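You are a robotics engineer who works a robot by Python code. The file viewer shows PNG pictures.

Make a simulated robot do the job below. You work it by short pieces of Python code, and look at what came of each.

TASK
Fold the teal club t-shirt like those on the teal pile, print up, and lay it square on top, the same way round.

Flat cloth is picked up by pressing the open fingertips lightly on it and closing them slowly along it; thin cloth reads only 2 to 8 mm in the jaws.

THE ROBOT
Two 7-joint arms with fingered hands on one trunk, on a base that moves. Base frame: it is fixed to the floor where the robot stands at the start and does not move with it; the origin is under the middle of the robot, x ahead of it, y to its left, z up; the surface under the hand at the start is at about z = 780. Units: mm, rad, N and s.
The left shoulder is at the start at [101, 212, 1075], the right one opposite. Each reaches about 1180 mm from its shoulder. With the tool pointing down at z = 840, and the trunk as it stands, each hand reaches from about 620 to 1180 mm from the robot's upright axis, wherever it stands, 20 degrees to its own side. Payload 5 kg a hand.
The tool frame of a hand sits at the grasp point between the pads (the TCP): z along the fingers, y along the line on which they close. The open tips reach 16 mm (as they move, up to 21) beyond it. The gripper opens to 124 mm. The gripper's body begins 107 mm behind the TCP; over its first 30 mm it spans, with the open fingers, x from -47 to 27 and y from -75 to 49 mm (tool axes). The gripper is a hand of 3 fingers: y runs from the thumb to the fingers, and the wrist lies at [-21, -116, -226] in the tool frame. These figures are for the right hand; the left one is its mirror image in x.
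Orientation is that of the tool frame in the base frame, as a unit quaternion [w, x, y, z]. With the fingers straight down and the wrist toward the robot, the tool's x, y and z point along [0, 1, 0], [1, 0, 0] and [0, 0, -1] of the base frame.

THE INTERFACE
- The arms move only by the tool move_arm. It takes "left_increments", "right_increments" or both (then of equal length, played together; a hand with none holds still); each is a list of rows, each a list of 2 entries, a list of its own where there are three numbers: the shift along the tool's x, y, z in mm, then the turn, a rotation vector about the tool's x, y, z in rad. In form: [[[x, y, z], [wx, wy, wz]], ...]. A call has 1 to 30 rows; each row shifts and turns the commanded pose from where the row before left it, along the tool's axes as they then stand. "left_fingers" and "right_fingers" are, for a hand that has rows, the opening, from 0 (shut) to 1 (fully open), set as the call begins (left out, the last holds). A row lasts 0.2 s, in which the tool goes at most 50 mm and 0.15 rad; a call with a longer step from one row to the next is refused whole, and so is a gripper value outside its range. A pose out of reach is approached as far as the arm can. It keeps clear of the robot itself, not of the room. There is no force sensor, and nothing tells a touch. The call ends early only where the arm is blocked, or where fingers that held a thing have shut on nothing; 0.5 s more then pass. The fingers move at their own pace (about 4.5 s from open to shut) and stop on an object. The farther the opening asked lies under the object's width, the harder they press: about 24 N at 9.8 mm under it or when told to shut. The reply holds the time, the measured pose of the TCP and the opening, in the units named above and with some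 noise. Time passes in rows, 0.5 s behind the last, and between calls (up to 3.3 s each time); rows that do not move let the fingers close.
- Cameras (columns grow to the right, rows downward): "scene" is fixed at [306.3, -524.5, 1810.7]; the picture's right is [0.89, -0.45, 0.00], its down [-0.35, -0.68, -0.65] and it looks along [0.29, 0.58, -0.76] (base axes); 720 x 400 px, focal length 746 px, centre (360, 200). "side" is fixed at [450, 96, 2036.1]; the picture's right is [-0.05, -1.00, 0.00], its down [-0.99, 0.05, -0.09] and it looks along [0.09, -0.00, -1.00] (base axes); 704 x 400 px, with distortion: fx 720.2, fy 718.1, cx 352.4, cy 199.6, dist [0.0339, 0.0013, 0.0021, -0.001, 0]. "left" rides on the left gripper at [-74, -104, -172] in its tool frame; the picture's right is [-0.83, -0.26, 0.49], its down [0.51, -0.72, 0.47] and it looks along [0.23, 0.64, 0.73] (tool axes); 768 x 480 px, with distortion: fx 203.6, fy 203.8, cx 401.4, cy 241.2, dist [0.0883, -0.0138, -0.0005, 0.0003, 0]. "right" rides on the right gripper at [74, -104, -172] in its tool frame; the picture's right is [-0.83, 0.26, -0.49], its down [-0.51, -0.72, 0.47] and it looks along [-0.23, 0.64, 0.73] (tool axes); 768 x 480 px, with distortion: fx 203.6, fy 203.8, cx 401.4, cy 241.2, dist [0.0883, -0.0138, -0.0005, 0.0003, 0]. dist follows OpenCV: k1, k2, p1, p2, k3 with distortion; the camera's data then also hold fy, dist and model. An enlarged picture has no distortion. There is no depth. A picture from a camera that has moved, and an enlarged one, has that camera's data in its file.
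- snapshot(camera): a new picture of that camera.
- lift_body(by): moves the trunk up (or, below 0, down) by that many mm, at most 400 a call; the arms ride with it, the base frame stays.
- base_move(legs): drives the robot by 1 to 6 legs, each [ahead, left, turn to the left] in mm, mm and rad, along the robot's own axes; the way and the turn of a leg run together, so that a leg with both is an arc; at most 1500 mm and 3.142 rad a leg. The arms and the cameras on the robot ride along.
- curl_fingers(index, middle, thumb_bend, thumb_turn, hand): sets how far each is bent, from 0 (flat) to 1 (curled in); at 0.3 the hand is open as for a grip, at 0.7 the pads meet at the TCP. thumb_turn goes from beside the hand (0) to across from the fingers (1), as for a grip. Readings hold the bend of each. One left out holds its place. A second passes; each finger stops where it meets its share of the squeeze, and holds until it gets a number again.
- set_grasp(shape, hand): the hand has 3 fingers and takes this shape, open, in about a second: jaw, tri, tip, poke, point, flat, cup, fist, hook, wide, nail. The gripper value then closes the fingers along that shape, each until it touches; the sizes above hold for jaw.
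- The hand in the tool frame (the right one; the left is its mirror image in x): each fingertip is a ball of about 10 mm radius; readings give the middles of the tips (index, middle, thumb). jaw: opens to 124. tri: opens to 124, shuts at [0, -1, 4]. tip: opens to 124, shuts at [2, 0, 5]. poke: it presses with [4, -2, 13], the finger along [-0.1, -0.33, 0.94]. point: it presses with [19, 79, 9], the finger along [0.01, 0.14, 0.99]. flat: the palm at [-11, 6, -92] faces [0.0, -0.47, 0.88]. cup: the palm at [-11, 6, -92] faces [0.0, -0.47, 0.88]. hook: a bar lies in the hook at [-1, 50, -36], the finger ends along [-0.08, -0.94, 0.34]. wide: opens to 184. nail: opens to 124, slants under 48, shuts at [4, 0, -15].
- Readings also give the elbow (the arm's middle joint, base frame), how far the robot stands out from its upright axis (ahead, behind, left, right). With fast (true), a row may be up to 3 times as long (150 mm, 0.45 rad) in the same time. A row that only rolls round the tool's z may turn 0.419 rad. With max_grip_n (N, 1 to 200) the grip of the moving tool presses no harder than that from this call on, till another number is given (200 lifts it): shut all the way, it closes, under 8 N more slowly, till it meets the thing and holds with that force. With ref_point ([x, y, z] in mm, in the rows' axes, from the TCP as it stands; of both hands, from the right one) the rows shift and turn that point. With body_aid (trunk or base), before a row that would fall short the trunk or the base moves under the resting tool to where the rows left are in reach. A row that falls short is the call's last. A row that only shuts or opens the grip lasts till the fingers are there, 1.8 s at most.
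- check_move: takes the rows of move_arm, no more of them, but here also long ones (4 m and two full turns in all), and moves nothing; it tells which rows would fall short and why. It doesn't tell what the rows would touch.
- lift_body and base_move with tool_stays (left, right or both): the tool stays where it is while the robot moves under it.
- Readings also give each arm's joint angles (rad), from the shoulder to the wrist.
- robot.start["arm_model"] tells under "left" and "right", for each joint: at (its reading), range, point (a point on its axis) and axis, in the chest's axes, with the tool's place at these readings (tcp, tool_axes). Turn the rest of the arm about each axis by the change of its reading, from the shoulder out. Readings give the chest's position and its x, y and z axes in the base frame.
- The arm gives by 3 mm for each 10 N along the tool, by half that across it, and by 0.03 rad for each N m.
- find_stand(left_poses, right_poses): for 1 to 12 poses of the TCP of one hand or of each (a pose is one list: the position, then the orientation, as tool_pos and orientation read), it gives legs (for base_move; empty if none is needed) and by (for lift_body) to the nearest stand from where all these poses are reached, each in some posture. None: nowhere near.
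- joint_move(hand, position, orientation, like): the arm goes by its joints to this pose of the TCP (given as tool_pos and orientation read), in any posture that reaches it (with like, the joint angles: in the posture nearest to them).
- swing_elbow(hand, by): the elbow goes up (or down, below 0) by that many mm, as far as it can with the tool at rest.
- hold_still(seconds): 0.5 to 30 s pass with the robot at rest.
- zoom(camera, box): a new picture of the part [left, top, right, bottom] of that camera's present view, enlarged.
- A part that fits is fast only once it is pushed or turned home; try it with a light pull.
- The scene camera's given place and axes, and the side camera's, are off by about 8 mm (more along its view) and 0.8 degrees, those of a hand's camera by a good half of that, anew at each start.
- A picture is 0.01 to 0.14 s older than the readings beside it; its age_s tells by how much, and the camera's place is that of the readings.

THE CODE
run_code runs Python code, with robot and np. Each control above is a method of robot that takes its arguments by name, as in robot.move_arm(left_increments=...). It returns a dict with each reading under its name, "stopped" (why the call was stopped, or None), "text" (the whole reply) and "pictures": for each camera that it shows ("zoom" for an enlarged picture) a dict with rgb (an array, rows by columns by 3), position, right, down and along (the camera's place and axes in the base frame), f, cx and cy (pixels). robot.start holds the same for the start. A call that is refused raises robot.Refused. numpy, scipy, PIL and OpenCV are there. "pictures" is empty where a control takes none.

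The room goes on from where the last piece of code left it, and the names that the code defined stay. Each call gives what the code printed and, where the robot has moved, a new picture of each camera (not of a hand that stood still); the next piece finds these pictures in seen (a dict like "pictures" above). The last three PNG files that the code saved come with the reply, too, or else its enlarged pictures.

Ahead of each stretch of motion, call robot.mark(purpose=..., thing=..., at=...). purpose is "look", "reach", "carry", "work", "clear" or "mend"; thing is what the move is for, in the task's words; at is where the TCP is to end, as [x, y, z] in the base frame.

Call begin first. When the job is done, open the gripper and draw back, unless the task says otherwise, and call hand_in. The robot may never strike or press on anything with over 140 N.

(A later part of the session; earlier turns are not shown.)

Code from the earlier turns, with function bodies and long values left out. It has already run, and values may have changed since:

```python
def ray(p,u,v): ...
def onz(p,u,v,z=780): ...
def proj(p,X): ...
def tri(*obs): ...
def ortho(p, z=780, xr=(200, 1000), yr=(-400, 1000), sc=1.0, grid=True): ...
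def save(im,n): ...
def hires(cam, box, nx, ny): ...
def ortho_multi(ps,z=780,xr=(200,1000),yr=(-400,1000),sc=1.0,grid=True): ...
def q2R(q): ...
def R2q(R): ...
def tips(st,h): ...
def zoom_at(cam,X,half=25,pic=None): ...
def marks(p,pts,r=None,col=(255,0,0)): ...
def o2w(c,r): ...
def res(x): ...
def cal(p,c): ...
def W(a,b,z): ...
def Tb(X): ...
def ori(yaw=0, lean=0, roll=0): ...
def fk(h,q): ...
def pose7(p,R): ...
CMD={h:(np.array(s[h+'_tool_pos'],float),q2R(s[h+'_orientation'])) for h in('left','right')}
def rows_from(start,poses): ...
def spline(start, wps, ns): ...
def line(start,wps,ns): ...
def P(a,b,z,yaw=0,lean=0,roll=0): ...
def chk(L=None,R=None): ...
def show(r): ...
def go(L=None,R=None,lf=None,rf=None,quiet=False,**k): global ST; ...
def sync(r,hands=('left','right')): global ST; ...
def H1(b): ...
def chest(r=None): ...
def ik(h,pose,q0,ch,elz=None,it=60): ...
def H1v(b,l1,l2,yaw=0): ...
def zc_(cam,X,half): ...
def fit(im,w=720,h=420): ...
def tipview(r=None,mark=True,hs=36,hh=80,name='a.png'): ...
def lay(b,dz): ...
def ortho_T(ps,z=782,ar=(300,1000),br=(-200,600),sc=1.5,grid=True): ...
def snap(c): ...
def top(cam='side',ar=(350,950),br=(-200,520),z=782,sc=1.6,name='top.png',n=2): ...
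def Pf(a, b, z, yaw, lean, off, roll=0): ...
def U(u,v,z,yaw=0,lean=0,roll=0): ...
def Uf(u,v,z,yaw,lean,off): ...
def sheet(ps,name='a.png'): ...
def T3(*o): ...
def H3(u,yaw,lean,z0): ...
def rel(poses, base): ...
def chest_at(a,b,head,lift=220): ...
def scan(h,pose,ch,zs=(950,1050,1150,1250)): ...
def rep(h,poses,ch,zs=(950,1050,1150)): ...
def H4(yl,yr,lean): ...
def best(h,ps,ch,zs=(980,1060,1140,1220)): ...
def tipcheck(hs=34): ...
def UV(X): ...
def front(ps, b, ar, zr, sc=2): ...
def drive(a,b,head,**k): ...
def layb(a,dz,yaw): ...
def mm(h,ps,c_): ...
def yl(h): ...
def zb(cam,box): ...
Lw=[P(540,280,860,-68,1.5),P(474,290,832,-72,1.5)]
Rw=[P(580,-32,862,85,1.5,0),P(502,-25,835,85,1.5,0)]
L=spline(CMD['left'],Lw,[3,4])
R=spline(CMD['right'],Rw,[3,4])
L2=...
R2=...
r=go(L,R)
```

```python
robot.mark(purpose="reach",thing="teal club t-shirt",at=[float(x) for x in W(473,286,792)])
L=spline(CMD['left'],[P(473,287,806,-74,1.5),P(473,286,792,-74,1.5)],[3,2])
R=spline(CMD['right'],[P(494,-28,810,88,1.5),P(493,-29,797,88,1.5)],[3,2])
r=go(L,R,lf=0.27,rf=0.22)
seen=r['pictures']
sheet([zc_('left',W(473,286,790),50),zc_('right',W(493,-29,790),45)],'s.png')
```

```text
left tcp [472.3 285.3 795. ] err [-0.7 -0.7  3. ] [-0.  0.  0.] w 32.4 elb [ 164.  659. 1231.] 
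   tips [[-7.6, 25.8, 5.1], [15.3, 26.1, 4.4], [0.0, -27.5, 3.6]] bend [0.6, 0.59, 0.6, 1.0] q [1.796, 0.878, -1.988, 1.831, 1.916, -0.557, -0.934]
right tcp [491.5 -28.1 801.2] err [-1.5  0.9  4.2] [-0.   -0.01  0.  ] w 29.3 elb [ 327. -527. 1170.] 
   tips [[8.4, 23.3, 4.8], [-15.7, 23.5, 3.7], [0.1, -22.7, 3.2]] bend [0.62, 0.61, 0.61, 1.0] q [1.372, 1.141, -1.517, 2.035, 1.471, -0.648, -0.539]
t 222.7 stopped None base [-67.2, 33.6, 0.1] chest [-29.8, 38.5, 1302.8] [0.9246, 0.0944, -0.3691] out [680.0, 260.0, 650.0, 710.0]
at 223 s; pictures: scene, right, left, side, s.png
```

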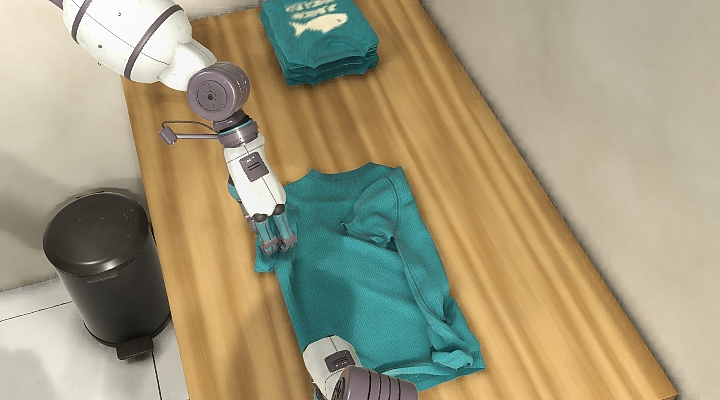

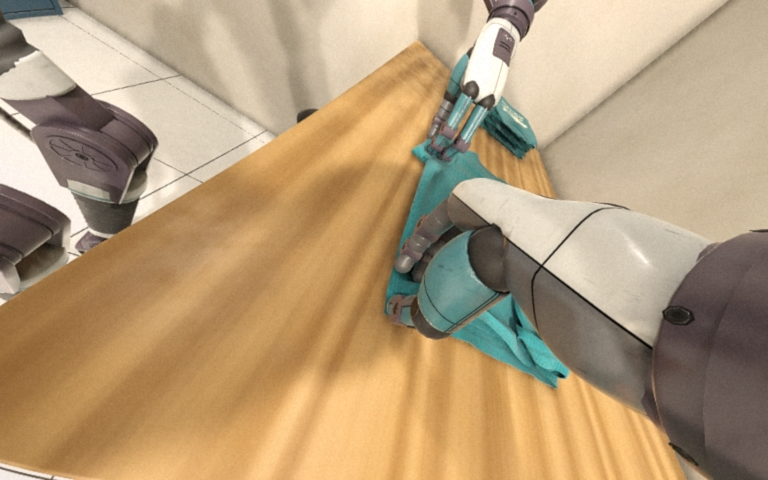

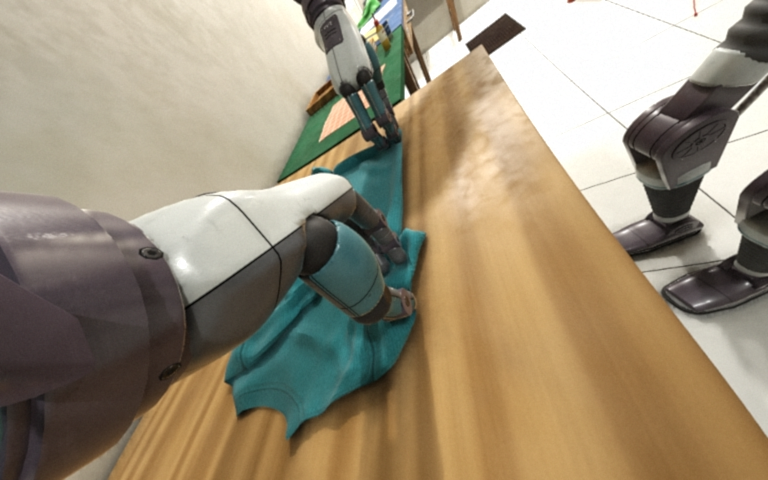

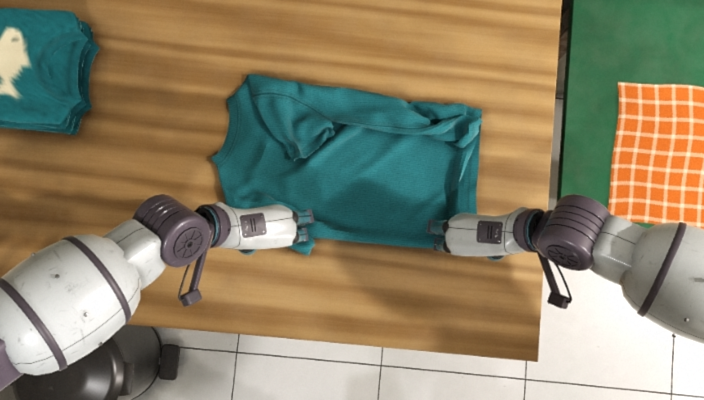

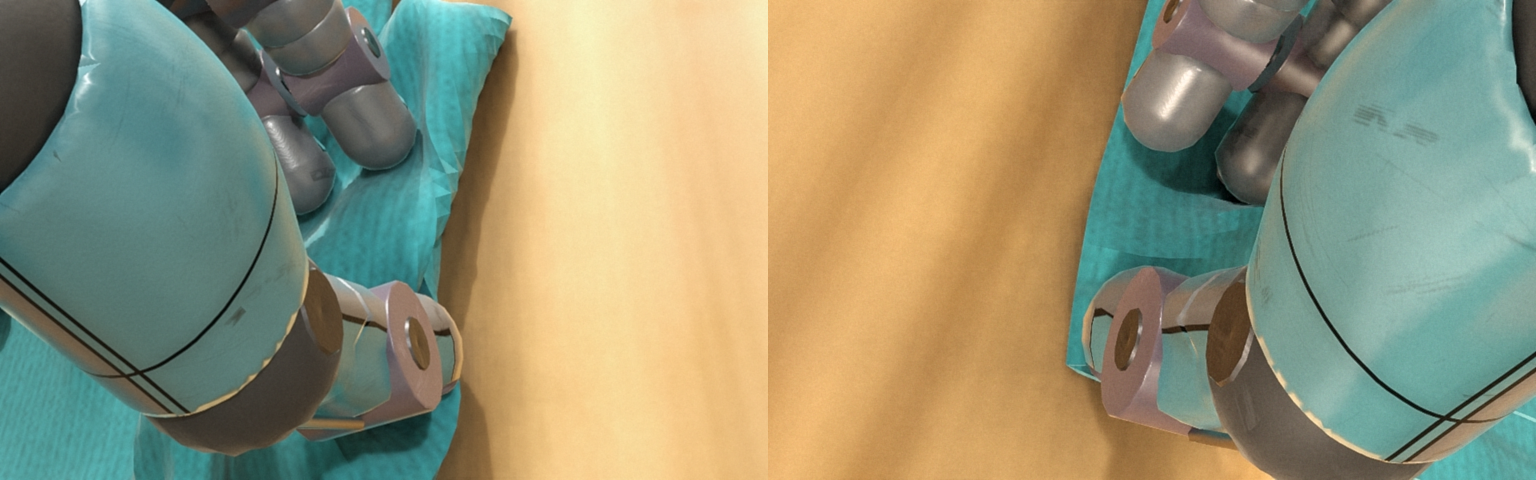

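```python
robot.mark(purpose="work",thing="teal club t-shirt",at=[float(x) for x in W(505,286,890)])
L=spline(CMD['left'],[P(473,286,790.5,-74,1.5),P(473,286,790.5,-74,1.5)],[1,7])
R=spline(CMD['right'],[P(493,-29,797,88,1.5),P(493,-29,797,88,1.5)],[1,7])
r=go(L,R,lf=0.0,rf=0.0,quiet=True)
L=spline(CMD['left'],[P(475,286,825,-74,1.5),P(503,286,888,-74,1.5,0)],[2,4])
R=spline(CMD['right'],[P(495,-29,820,88,1.5,5),P(520,-29,862,88,1.5,28)],[2,4])
r=go(L,R)
seen=r['pictures']
sheet([zc_('left',W(503,286,840),90),zc_('right',W(520,-29,820),70),zc_('scene',W(510,290,820),90),zc_('right',W(510,286,830),100)],'s.png')
```

```text
left tcp [502.5 286.  889.3] err [-0.5  0.   1.3] [-0.  0.  0.] w 0.0 elb [ 164.  663. 1272.] 
   tips [[-3.9, 7.5, 5.9], [15.7, 8.5, 5.4], [3.1, -10.8, 3.8]] bend [0.68, 0.7, 0.7, 1.0] q [1.916, 0.892, -1.927, 1.857, 1.969, -0.684, -0.873]
right tcp [518.4 -28.1 862.3] err [-1.6  0.9  0.3] [ 0.  0. -0.] w 3.1 elb [ 368. -486. 1163.] 
   tips [[9.9, 12.2, 4.5], [-15.8, 7.0, 3.0], [0.2, -5.9, 1.1]] bend [0.69, 0.71, 0.7, 1.0] q [1.435, 1.025, -1.414, 1.733, 2.084, -1.07, -0.71]
t 227.6 stopped None base [-67.2, 33.6, 0.1] chest [-28.7, 38.2, 1302.8] [0.9242, 0.0944, -0.37] out [710.0, 260.0, 660.0, 690.0]
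at 228 s; pictures: scene, right, left, side, s.png
```

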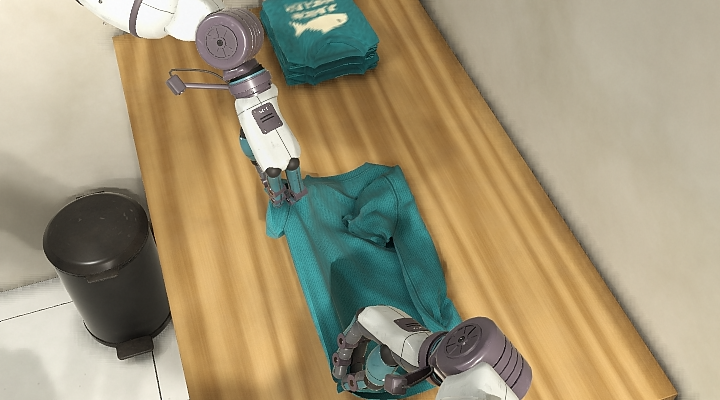

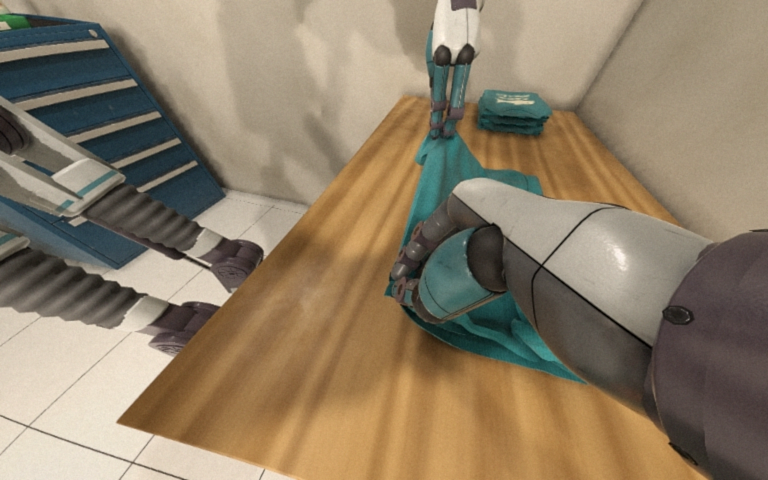

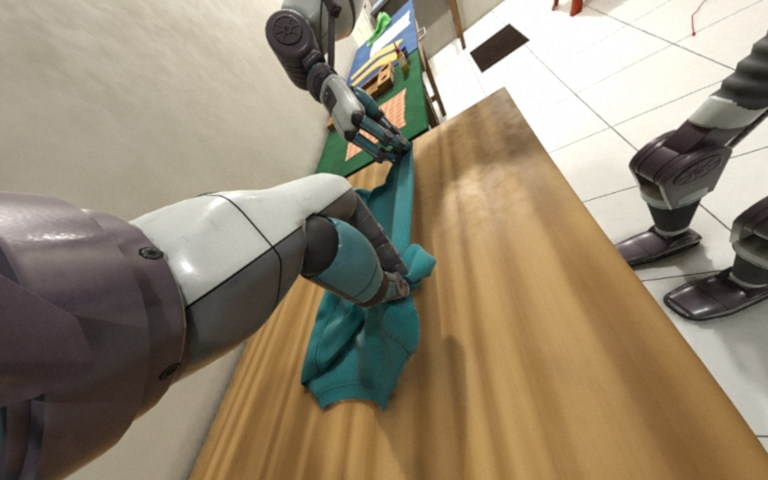

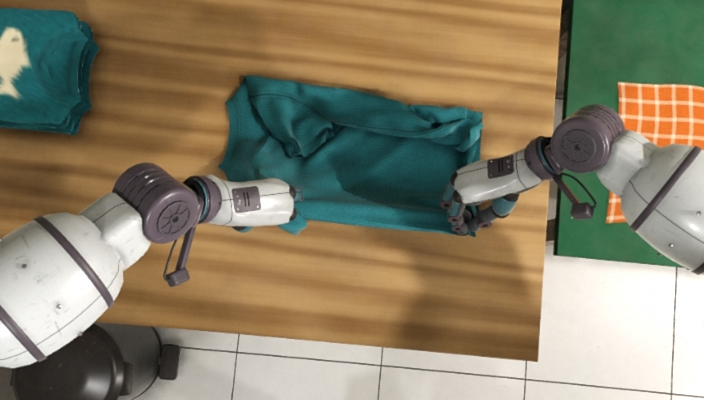

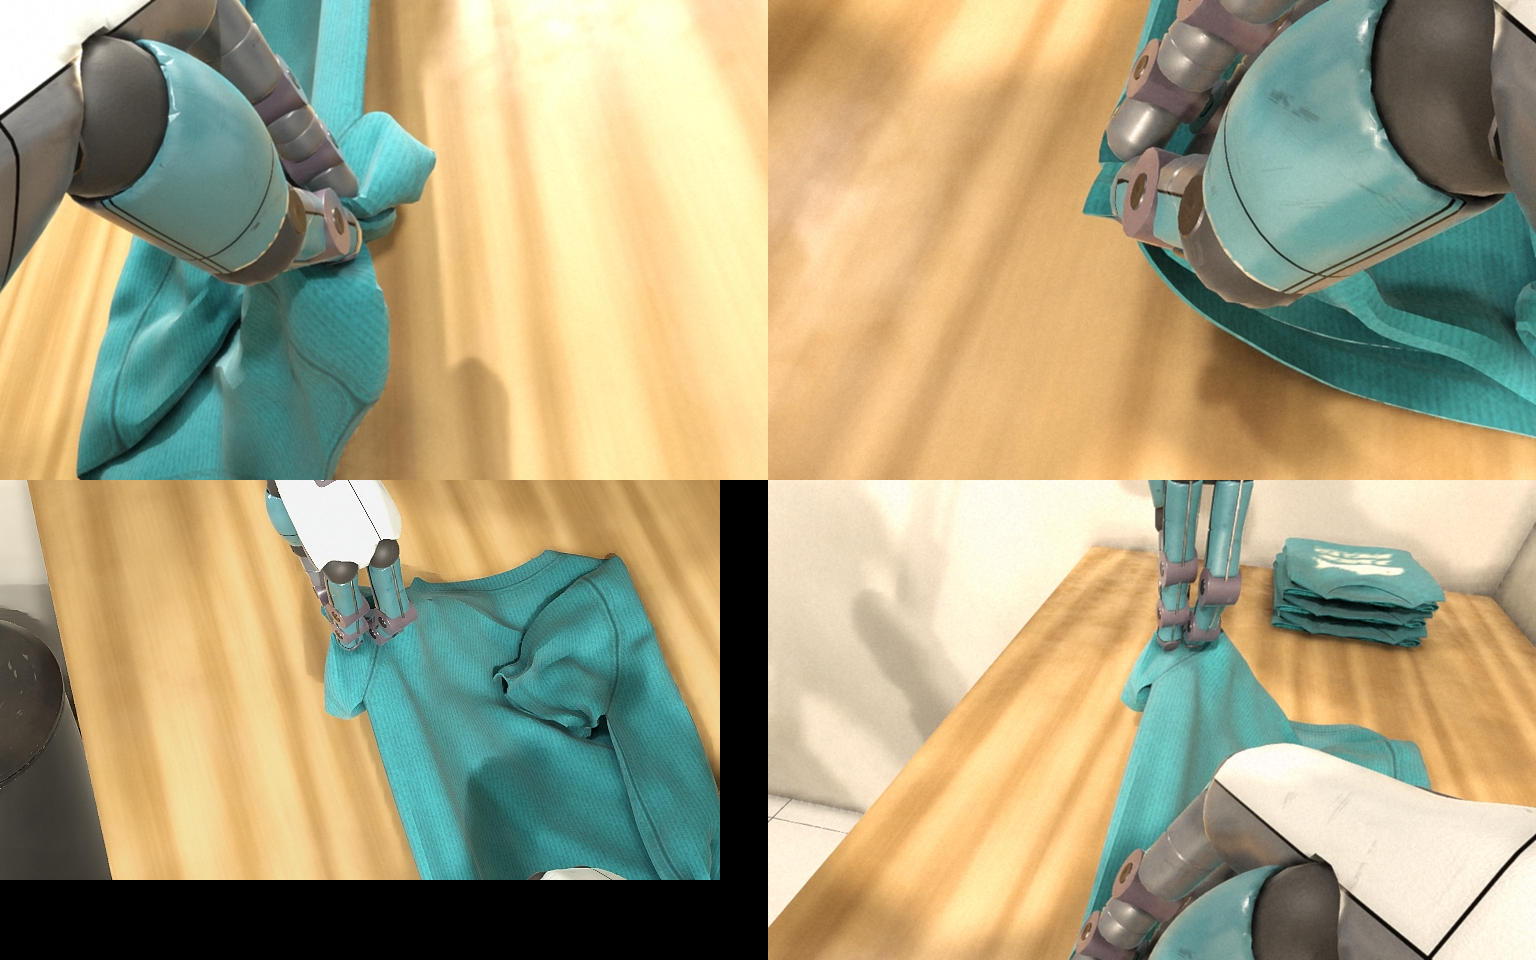

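```python
robot.mark(purpose="work",thing="teal club t-shirt",at=[float(x) for x in W(622,282,820)])
L=spline(CMD['left'],[P(555,285,885,-74,1.5,-15),P(600,283,855,-74,1.5,-22),P(622,282,822,-74,1.5,-20)],[3,3,3])
R=spline(CMD['right'],[P(548,-29,856,88,1.5,38),P(570,-29,840,88,1.5,38),P(582,-29,820,88,1.5,34)],[3,3,3])
c=chk(L,R)
r=go(L,R)
seen=r['pictures']
top(ar=(440,820),br=(-100,480),sc=2,name='t.png')
sheet([zc_('left',W(600,286,800),90),zc_('right',W(570,-29,800),70),zc_('scene',W(600,290,800),90),zc_('scene',W(600,0,800),90)],'s.png')
```

```text
every row is in reach
left fingertips at the last pose, as now bent (base frame): [[651.0, 181.0, 820.0], [670.0, 184.0, 814.0], [655.0, 201.0, 819.0]]
right fingertips at the last pose, as now bent (base frame): [[563.0, -97.0, 822.0], [583.0, -106.0, 810.0], [568.0, -117.0, 820.0]]
left tcp [621.8 281.3 823. ] err [-0.2 -0.7  1. ] [ 0. -0.  0.] w 0.0 elb [ 291.  547. 1194.] 
   tips [[-3.9, 7.5, 5.9], [15.7, 8.5, 5.4], [3.1, -10.8, 3.8]] bend [0.68, 0.7, 0.7, 1.0] q [1.735, 0.52, -1.812, 1.127, 2.365, -1.115, -1.136]
right tcp [581.3 -28.4 821.1] err [-0.7  0.6  1.1] [-0.01  0.    0.  ] w 3.1 elb [ 401. -432. 1132.] 
   tips [[9.9, 12.2, 4.5], [-15.8, 7.0, 3.0], [0.2, -5.9, 1.1]] bend [0.69, 0.71, 0.7, 1.0] q [1.421, 0.878, -1.408, 1.414, 2.192, -1.211, -0.838]
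t 230.0 stopped None base [-67.1, 33.6, 0.1] chest [-27.9, 38.2, 1302.5] [0.9237, 0.0944, -0.3712] out [890.0, 260.0, 510.0, 640.0]
at 232 s; pictures: scene, right, left, side, t.png, s.png
```

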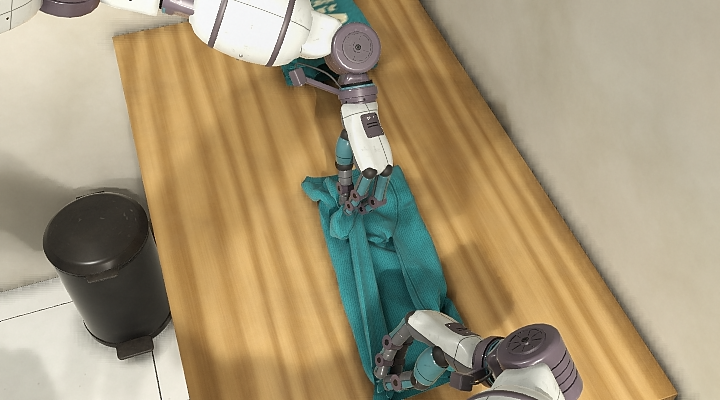

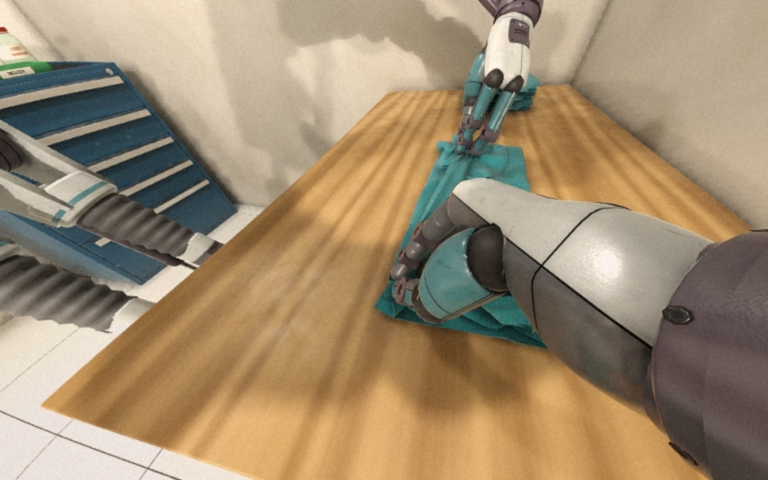

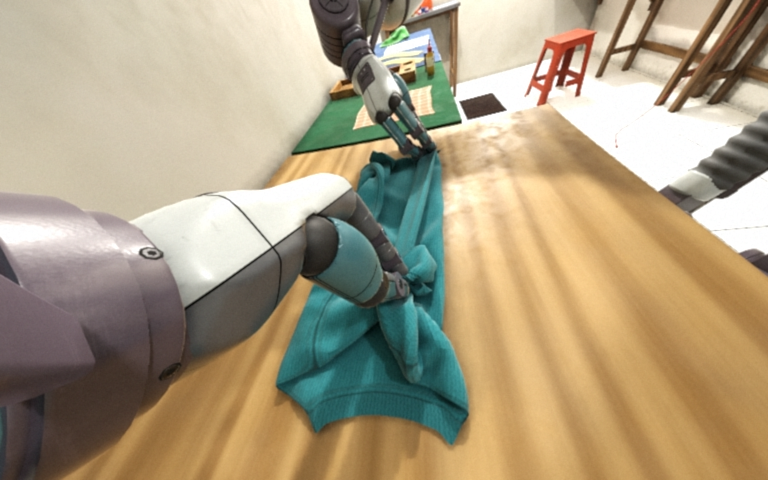

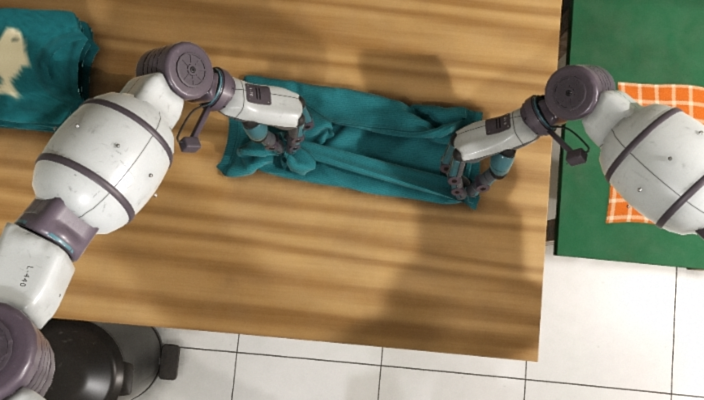

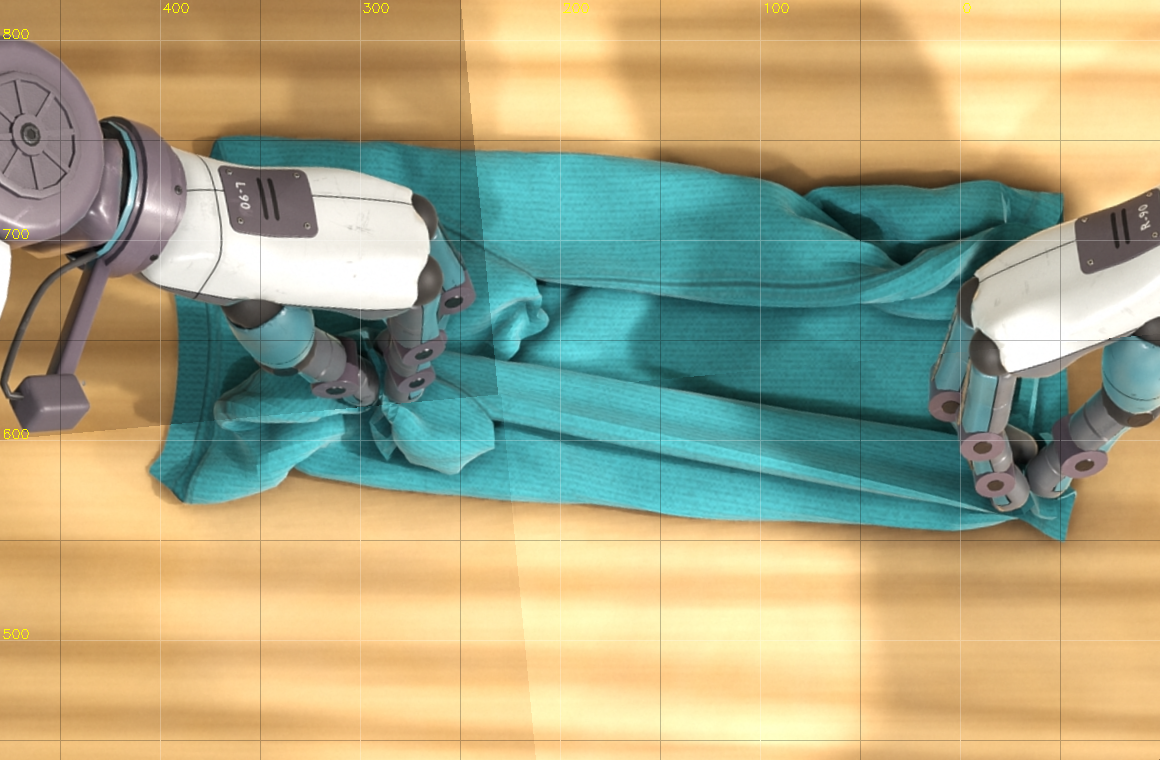

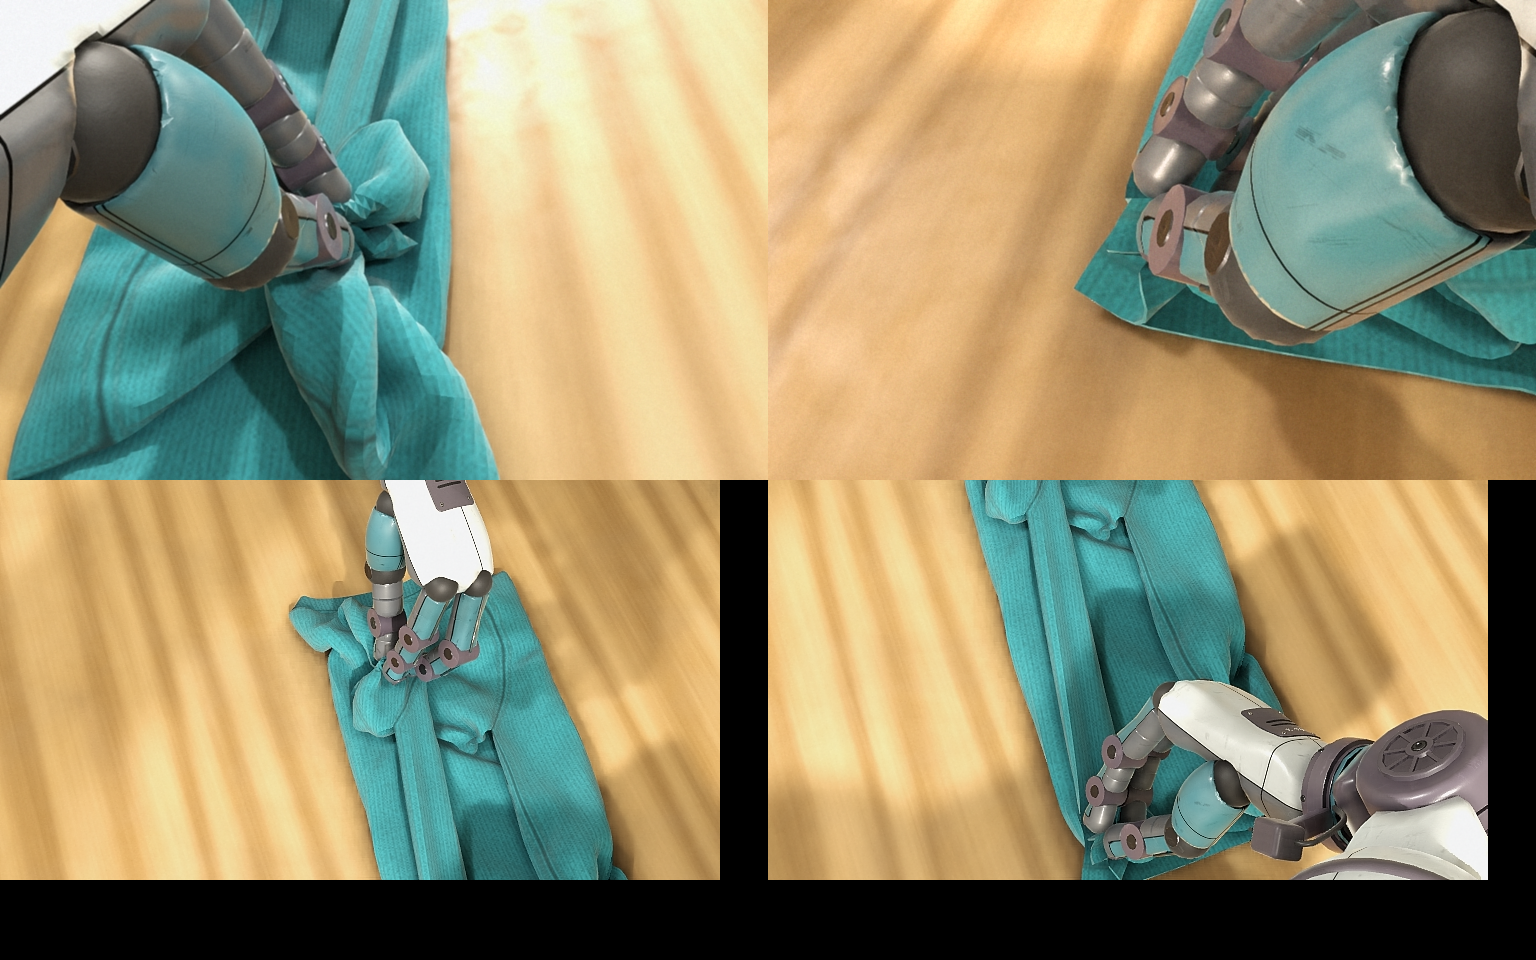

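```python
sheet([zb('left',[260,200,520,460]),zb('side',[200,60,360,200]),zb('scene',[280,150,440,280]),zb('side',[380,80,520,220])],'s.png')
```

```text
at 232 s; pictures: s.png
```

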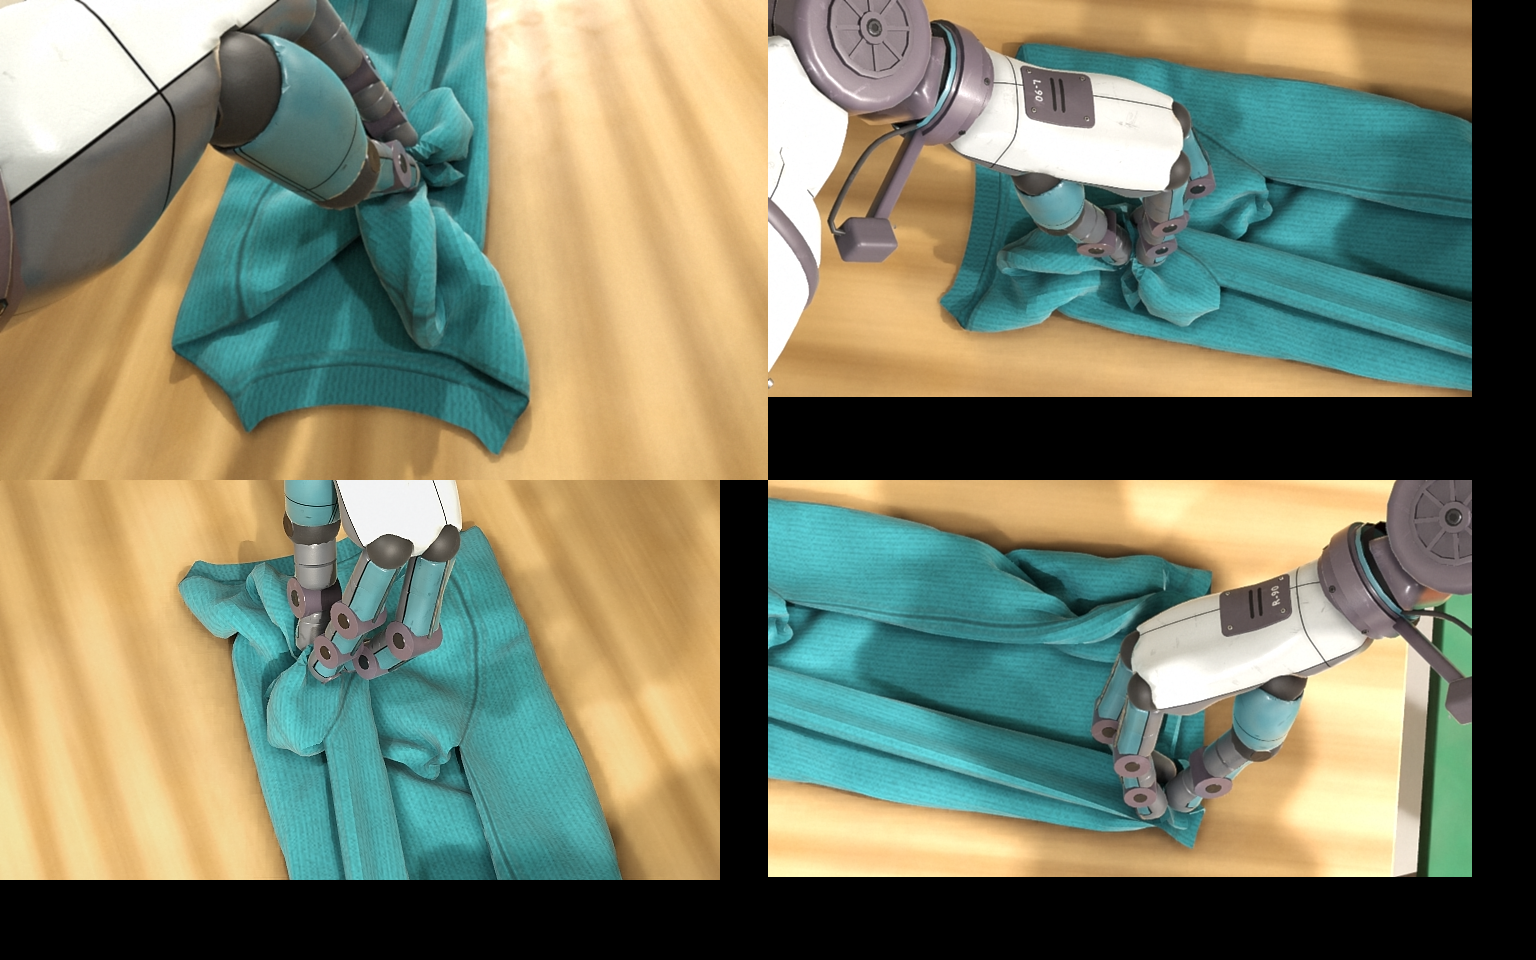

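```python
robot.mark(purpose="mend",thing="teal club t-shirt",at=[float(x) for x in W(615,300,865)])
L=spline(CMD['left'],[P(618,282,816,-74,1.5,-14),P(618,282,816,-74,1.5,-10),P(618,286,835,-74,1.5,-5),P(622,305,868,-74,1.5,0)],[1,4,2,2])
r=go(L,None,lf=0.35)
seen=r['pictures']
sheet([zc_('left',W(600,286,800),80),zc_('side',W(610,290,800),60),zc_('scene',W(600,290,800),70),zc_('right',W(600,286,800),80)],'s.png')
top(ar=(440,820),br=(-100,480),sc=2,name='t.png')
```

```text
left tcp [620.9 305.5 870.1] err [-1.1  0.5  2.1] [ 0.   -0.    0.01] w 43.0 elb [ 236.  612. 1246.] 
   tips [[-7.7, 30.6, 4.5], [15.0, 30.6, 5.3], [-0.3, -33.3, 4.9]] bend [0.56, 0.56, 0.56, 1.0] q [1.847, 0.703, -1.852, 1.473, 2.157, -0.803, -1.105]
right tcp [580.8 -28.4 820.2] err [-1.2  0.6  0.2] [-0.  0.  0.] w 3.1 elb [ 401. -431. 1132.] 
   tips [[9.9, 12.2, 4.5], [-15.8, 7.0, 3.0], [0.2, -5.9, 1.1]] bend [0.69, 0.71, 0.7, 1.0] q [1.417, 0.878, -1.408, 1.412, 2.19, -1.211, -0.841]
t 234.3 stopped None base [-67.2, 33.6, 0.1] chest [-28.7, 38.2, 1303.3] [0.9245, 0.0945, -0.3692] out [820.0, 260.0, 590.0, 640.0]
at 241 s; pictures: scene, left, side, s.png, t.png
```

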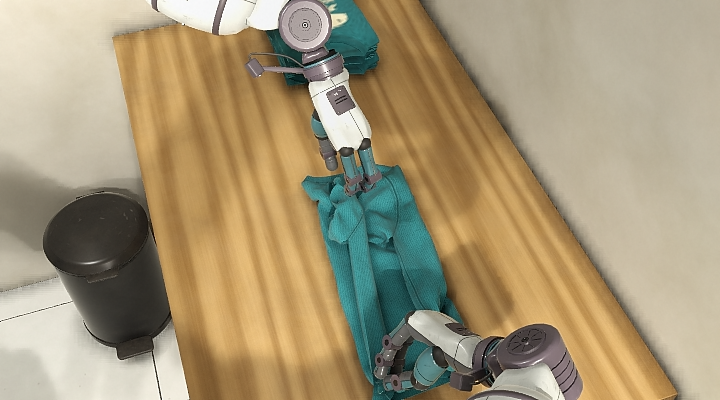

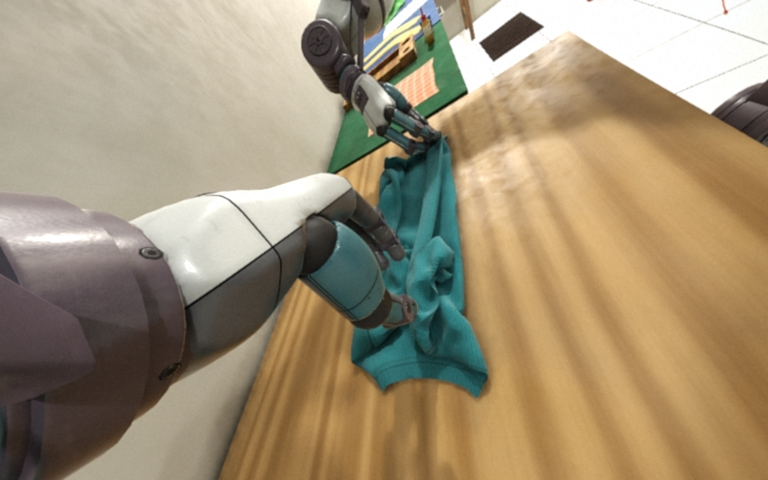

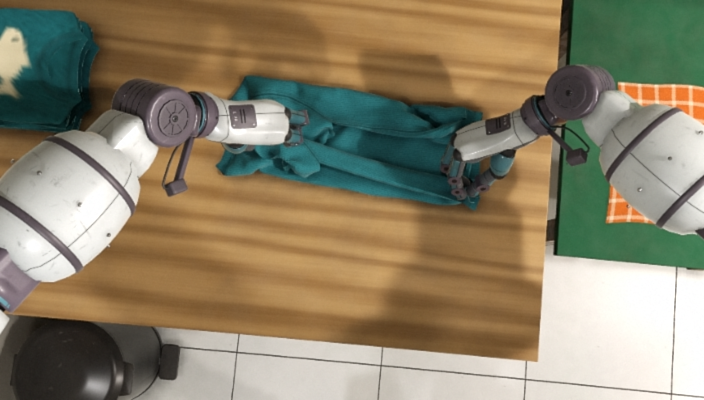

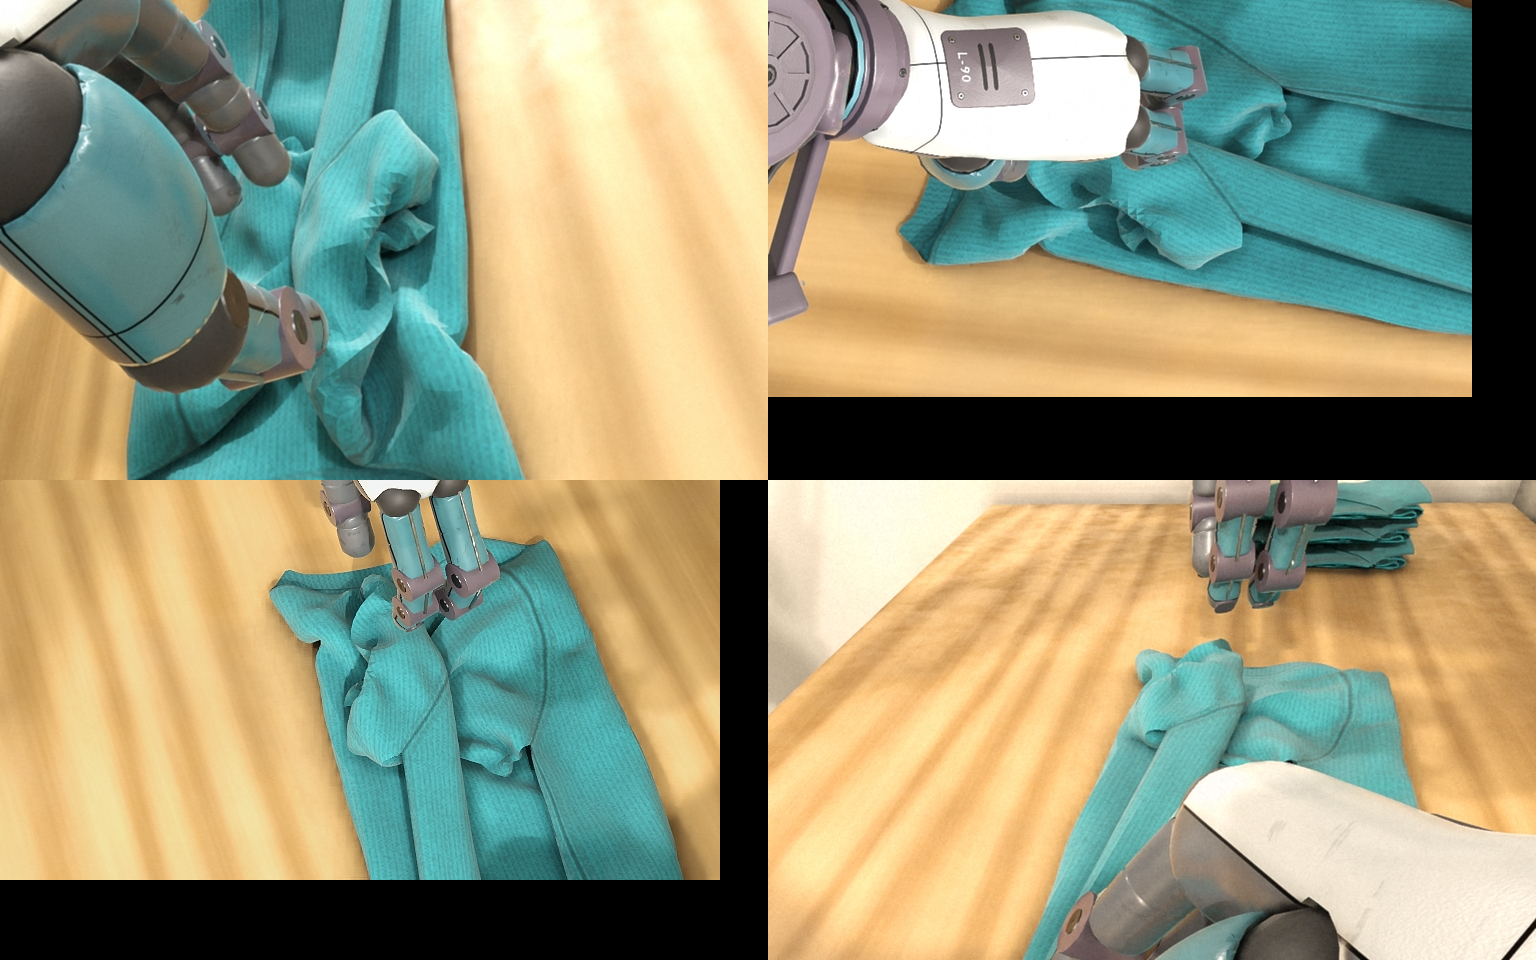

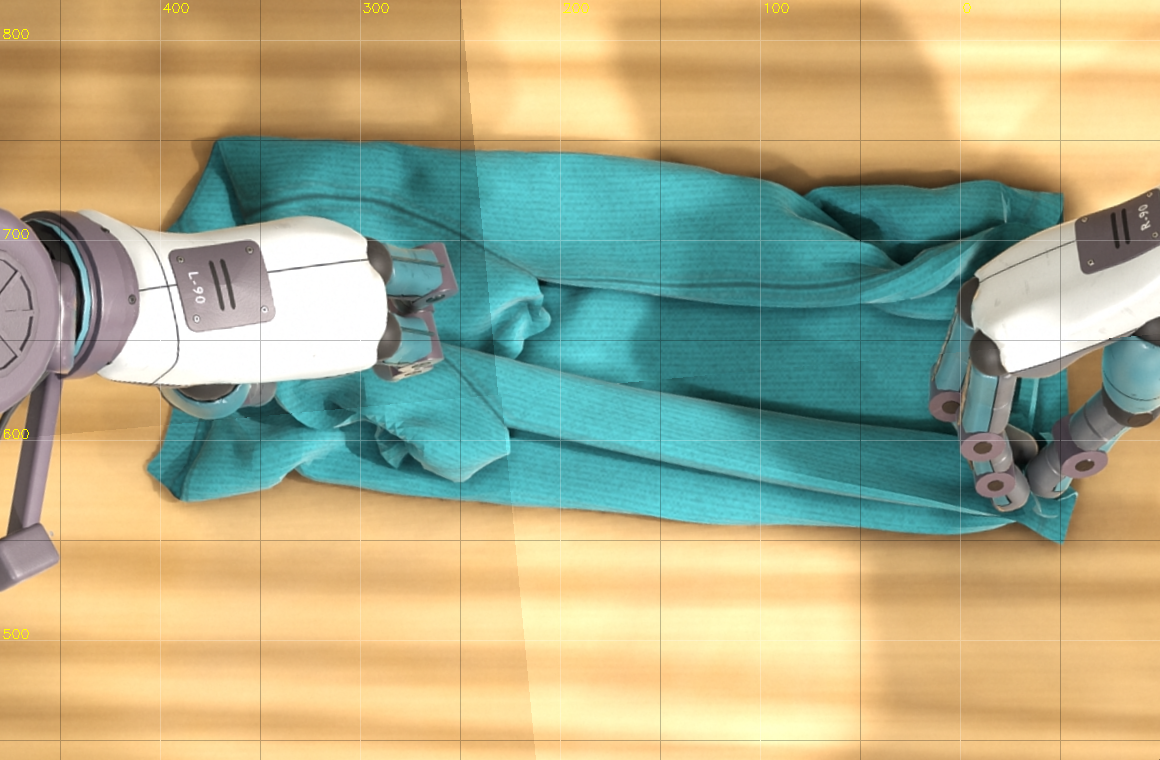

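```python
zl=zc_('left',W(598,285,800),42); zs=zc_('side',W(600,285,800),34); zn=zc_('scene',W(598,285,800),36); zr=zc_('right',W(598,285,800),50)
sheet([zl,zs,zn,zr],'s.png')
```

```text
at 247 s; pictures: s.png
```

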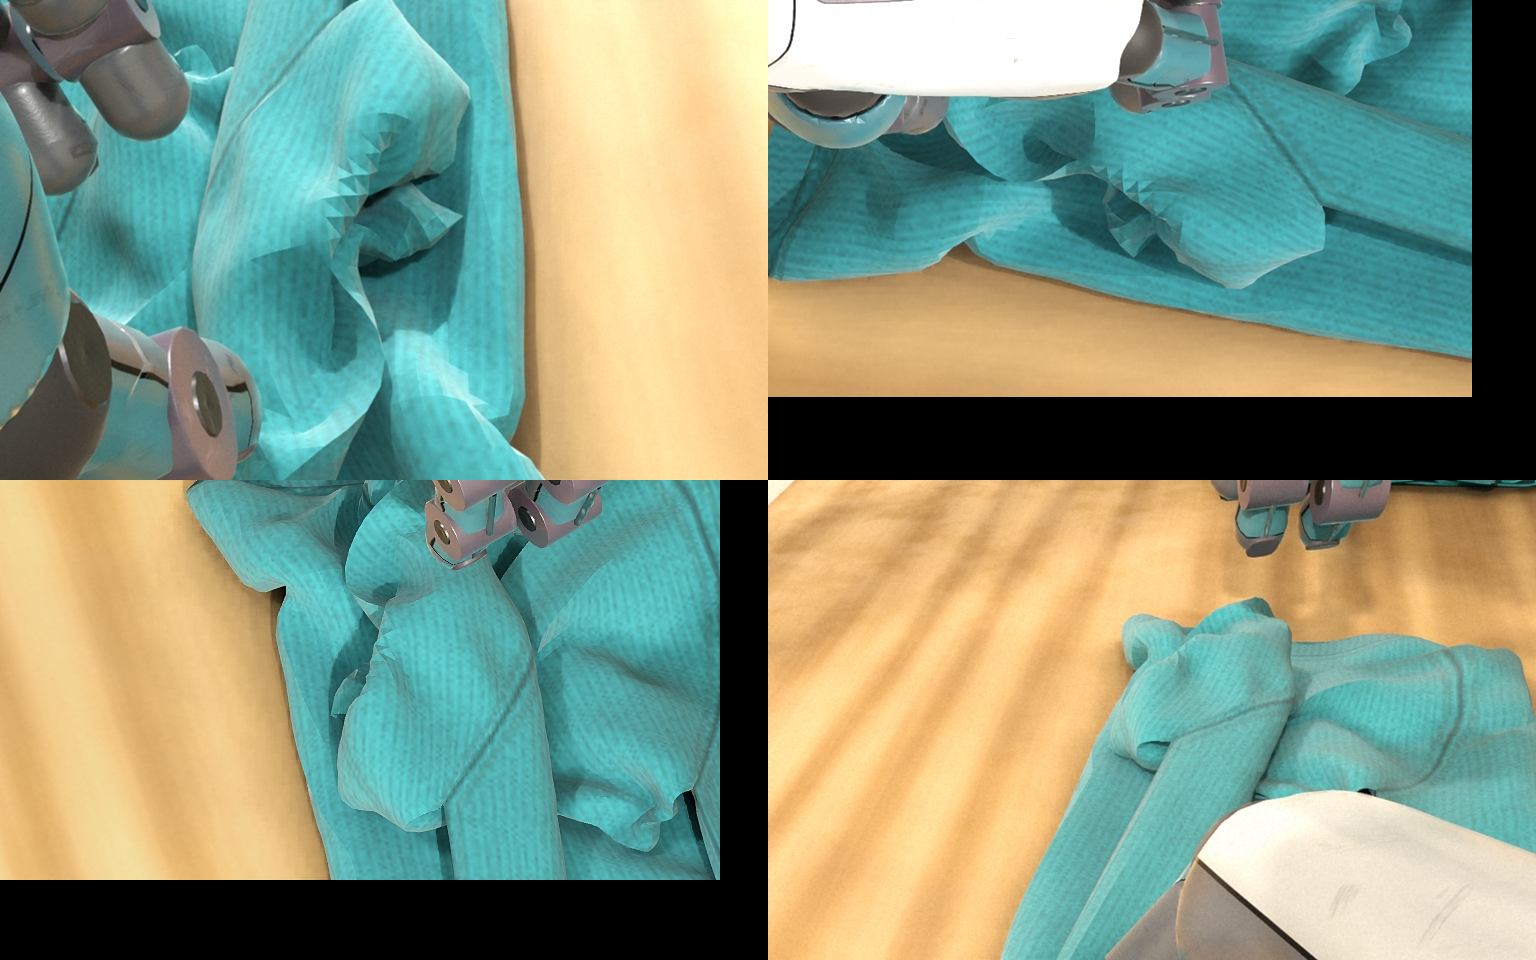

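```python
print(T3((zl,470,97),(zs,1237-768,288),(zn,343,795-480)))
print(T3((zl,388,0),(zs,1325-768,248),(zn,410,831-480)))
print(T3((zl,462,215),(zs,1132-768,257),(zn,332,714-480)))
print('armpit',T3((zs,1325-768,207),(zn,443,805-480),(zr,1170-768,740-480)))
print('fold notch',T3((zl,513,440),(zs,968-768,243),(zn,285,588-480)))
```

```text
[577.48 249.13 794.85] [array([-7.9,  1.5]), array([-0.3,  1.8]), array([-3.9,  2.2])]
[577.48 249.13 794.85]
[590.32 222.66 806.05] [array([-5.9,  3.5]), array([2.9, 2.2]), array([-3.6,  0. ])]
[590.32 222.66 806.05]
[583.86 279.9  795.62] [array([-6.2,  4.1]), array([3.6, 1.9]), array([-3.7, -0.2])]
[583.86 279.9  795.62]
[602.37 222.99 817.68] [array([ 4. , -2.9]), array([ 1.1, -9. ]), array([-5.6,  5.2])]
armpit [602.37 222.99 817.68]
[583.25 330.18 796.63] [array([-16.7,   1.2]), array([-1.3,  2.2]), array([-7.1,  4.4])]
fold notch [583.25 330.18 796.63]
at 247 s; pictures: none, as the robot has not moved
```

```python
robot.mark(purpose="mend",thing="teal club t-shirt",at=[float(x) for x in W(586,247,802)])
L=spline(CMD['left'],[P(590,255,850,-95,1.5),P(586,247,822,-100,1.5),P(586,247,802,-100,1.5)],[4,2,2])
c=chk(L,None)
if 'every row is in reach' in c['text']:
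    r=go(L,None,lf=0.33)
    seen=r['pictures']
    sheet([zc_('left',W(586,247,800),50),zc_('scene',W(586,247,800),50),zc_('right',W(586,247,800),55),zc_('side',W(586,247,800),45)],'s.png')
```

```text
every row is in reach
left fingertips at the last pose, as now bent (base frame): [[597.0, 134.0, 800.0], [619.0, 127.0, 800.0], [625.0, 192.0, 799.0]]
left tcp [585.4 247.  803.8] err [-0.6  0.   1.8] [ 0.  0. -0.] w 40.8 elb [ 273.  568. 1198.] 
   tips [[-7.8, 28.9, 4.9], [14.2, 30.3, 5.6], [-0.3, -30.8, 4.7]] bend [0.57, 0.56, 0.56, 1.0] q [1.735, 0.578, -1.819, 1.388, 2.182, -0.998, -1.487]
right tcp [581.  -28.4 820.1] err [-1.   0.6  0.1] [-0.  0.  0.] w 3.1 elb [ 401. -432. 1132.] 
   tips [[9.9, 12.2, 4.5], [-15.8, 7.0, 3.0], [0.2, -5.9, 1.1]] bend [0.69, 0.71, 0.7, 1.0] q [1.417, 0.878, -1.408, 1.412, 2.19, -1.211, -0.841]
t 249.8 stopped None base [-67.2, 33.6, 0.1] chest [-28.4, 38.1, 1303.2] [0.9244, 0.0945, -0.3696] out [830.0, 260.0, 540.0, 640.0]
at 254 s; pictures: scene, left, side, s.png
```

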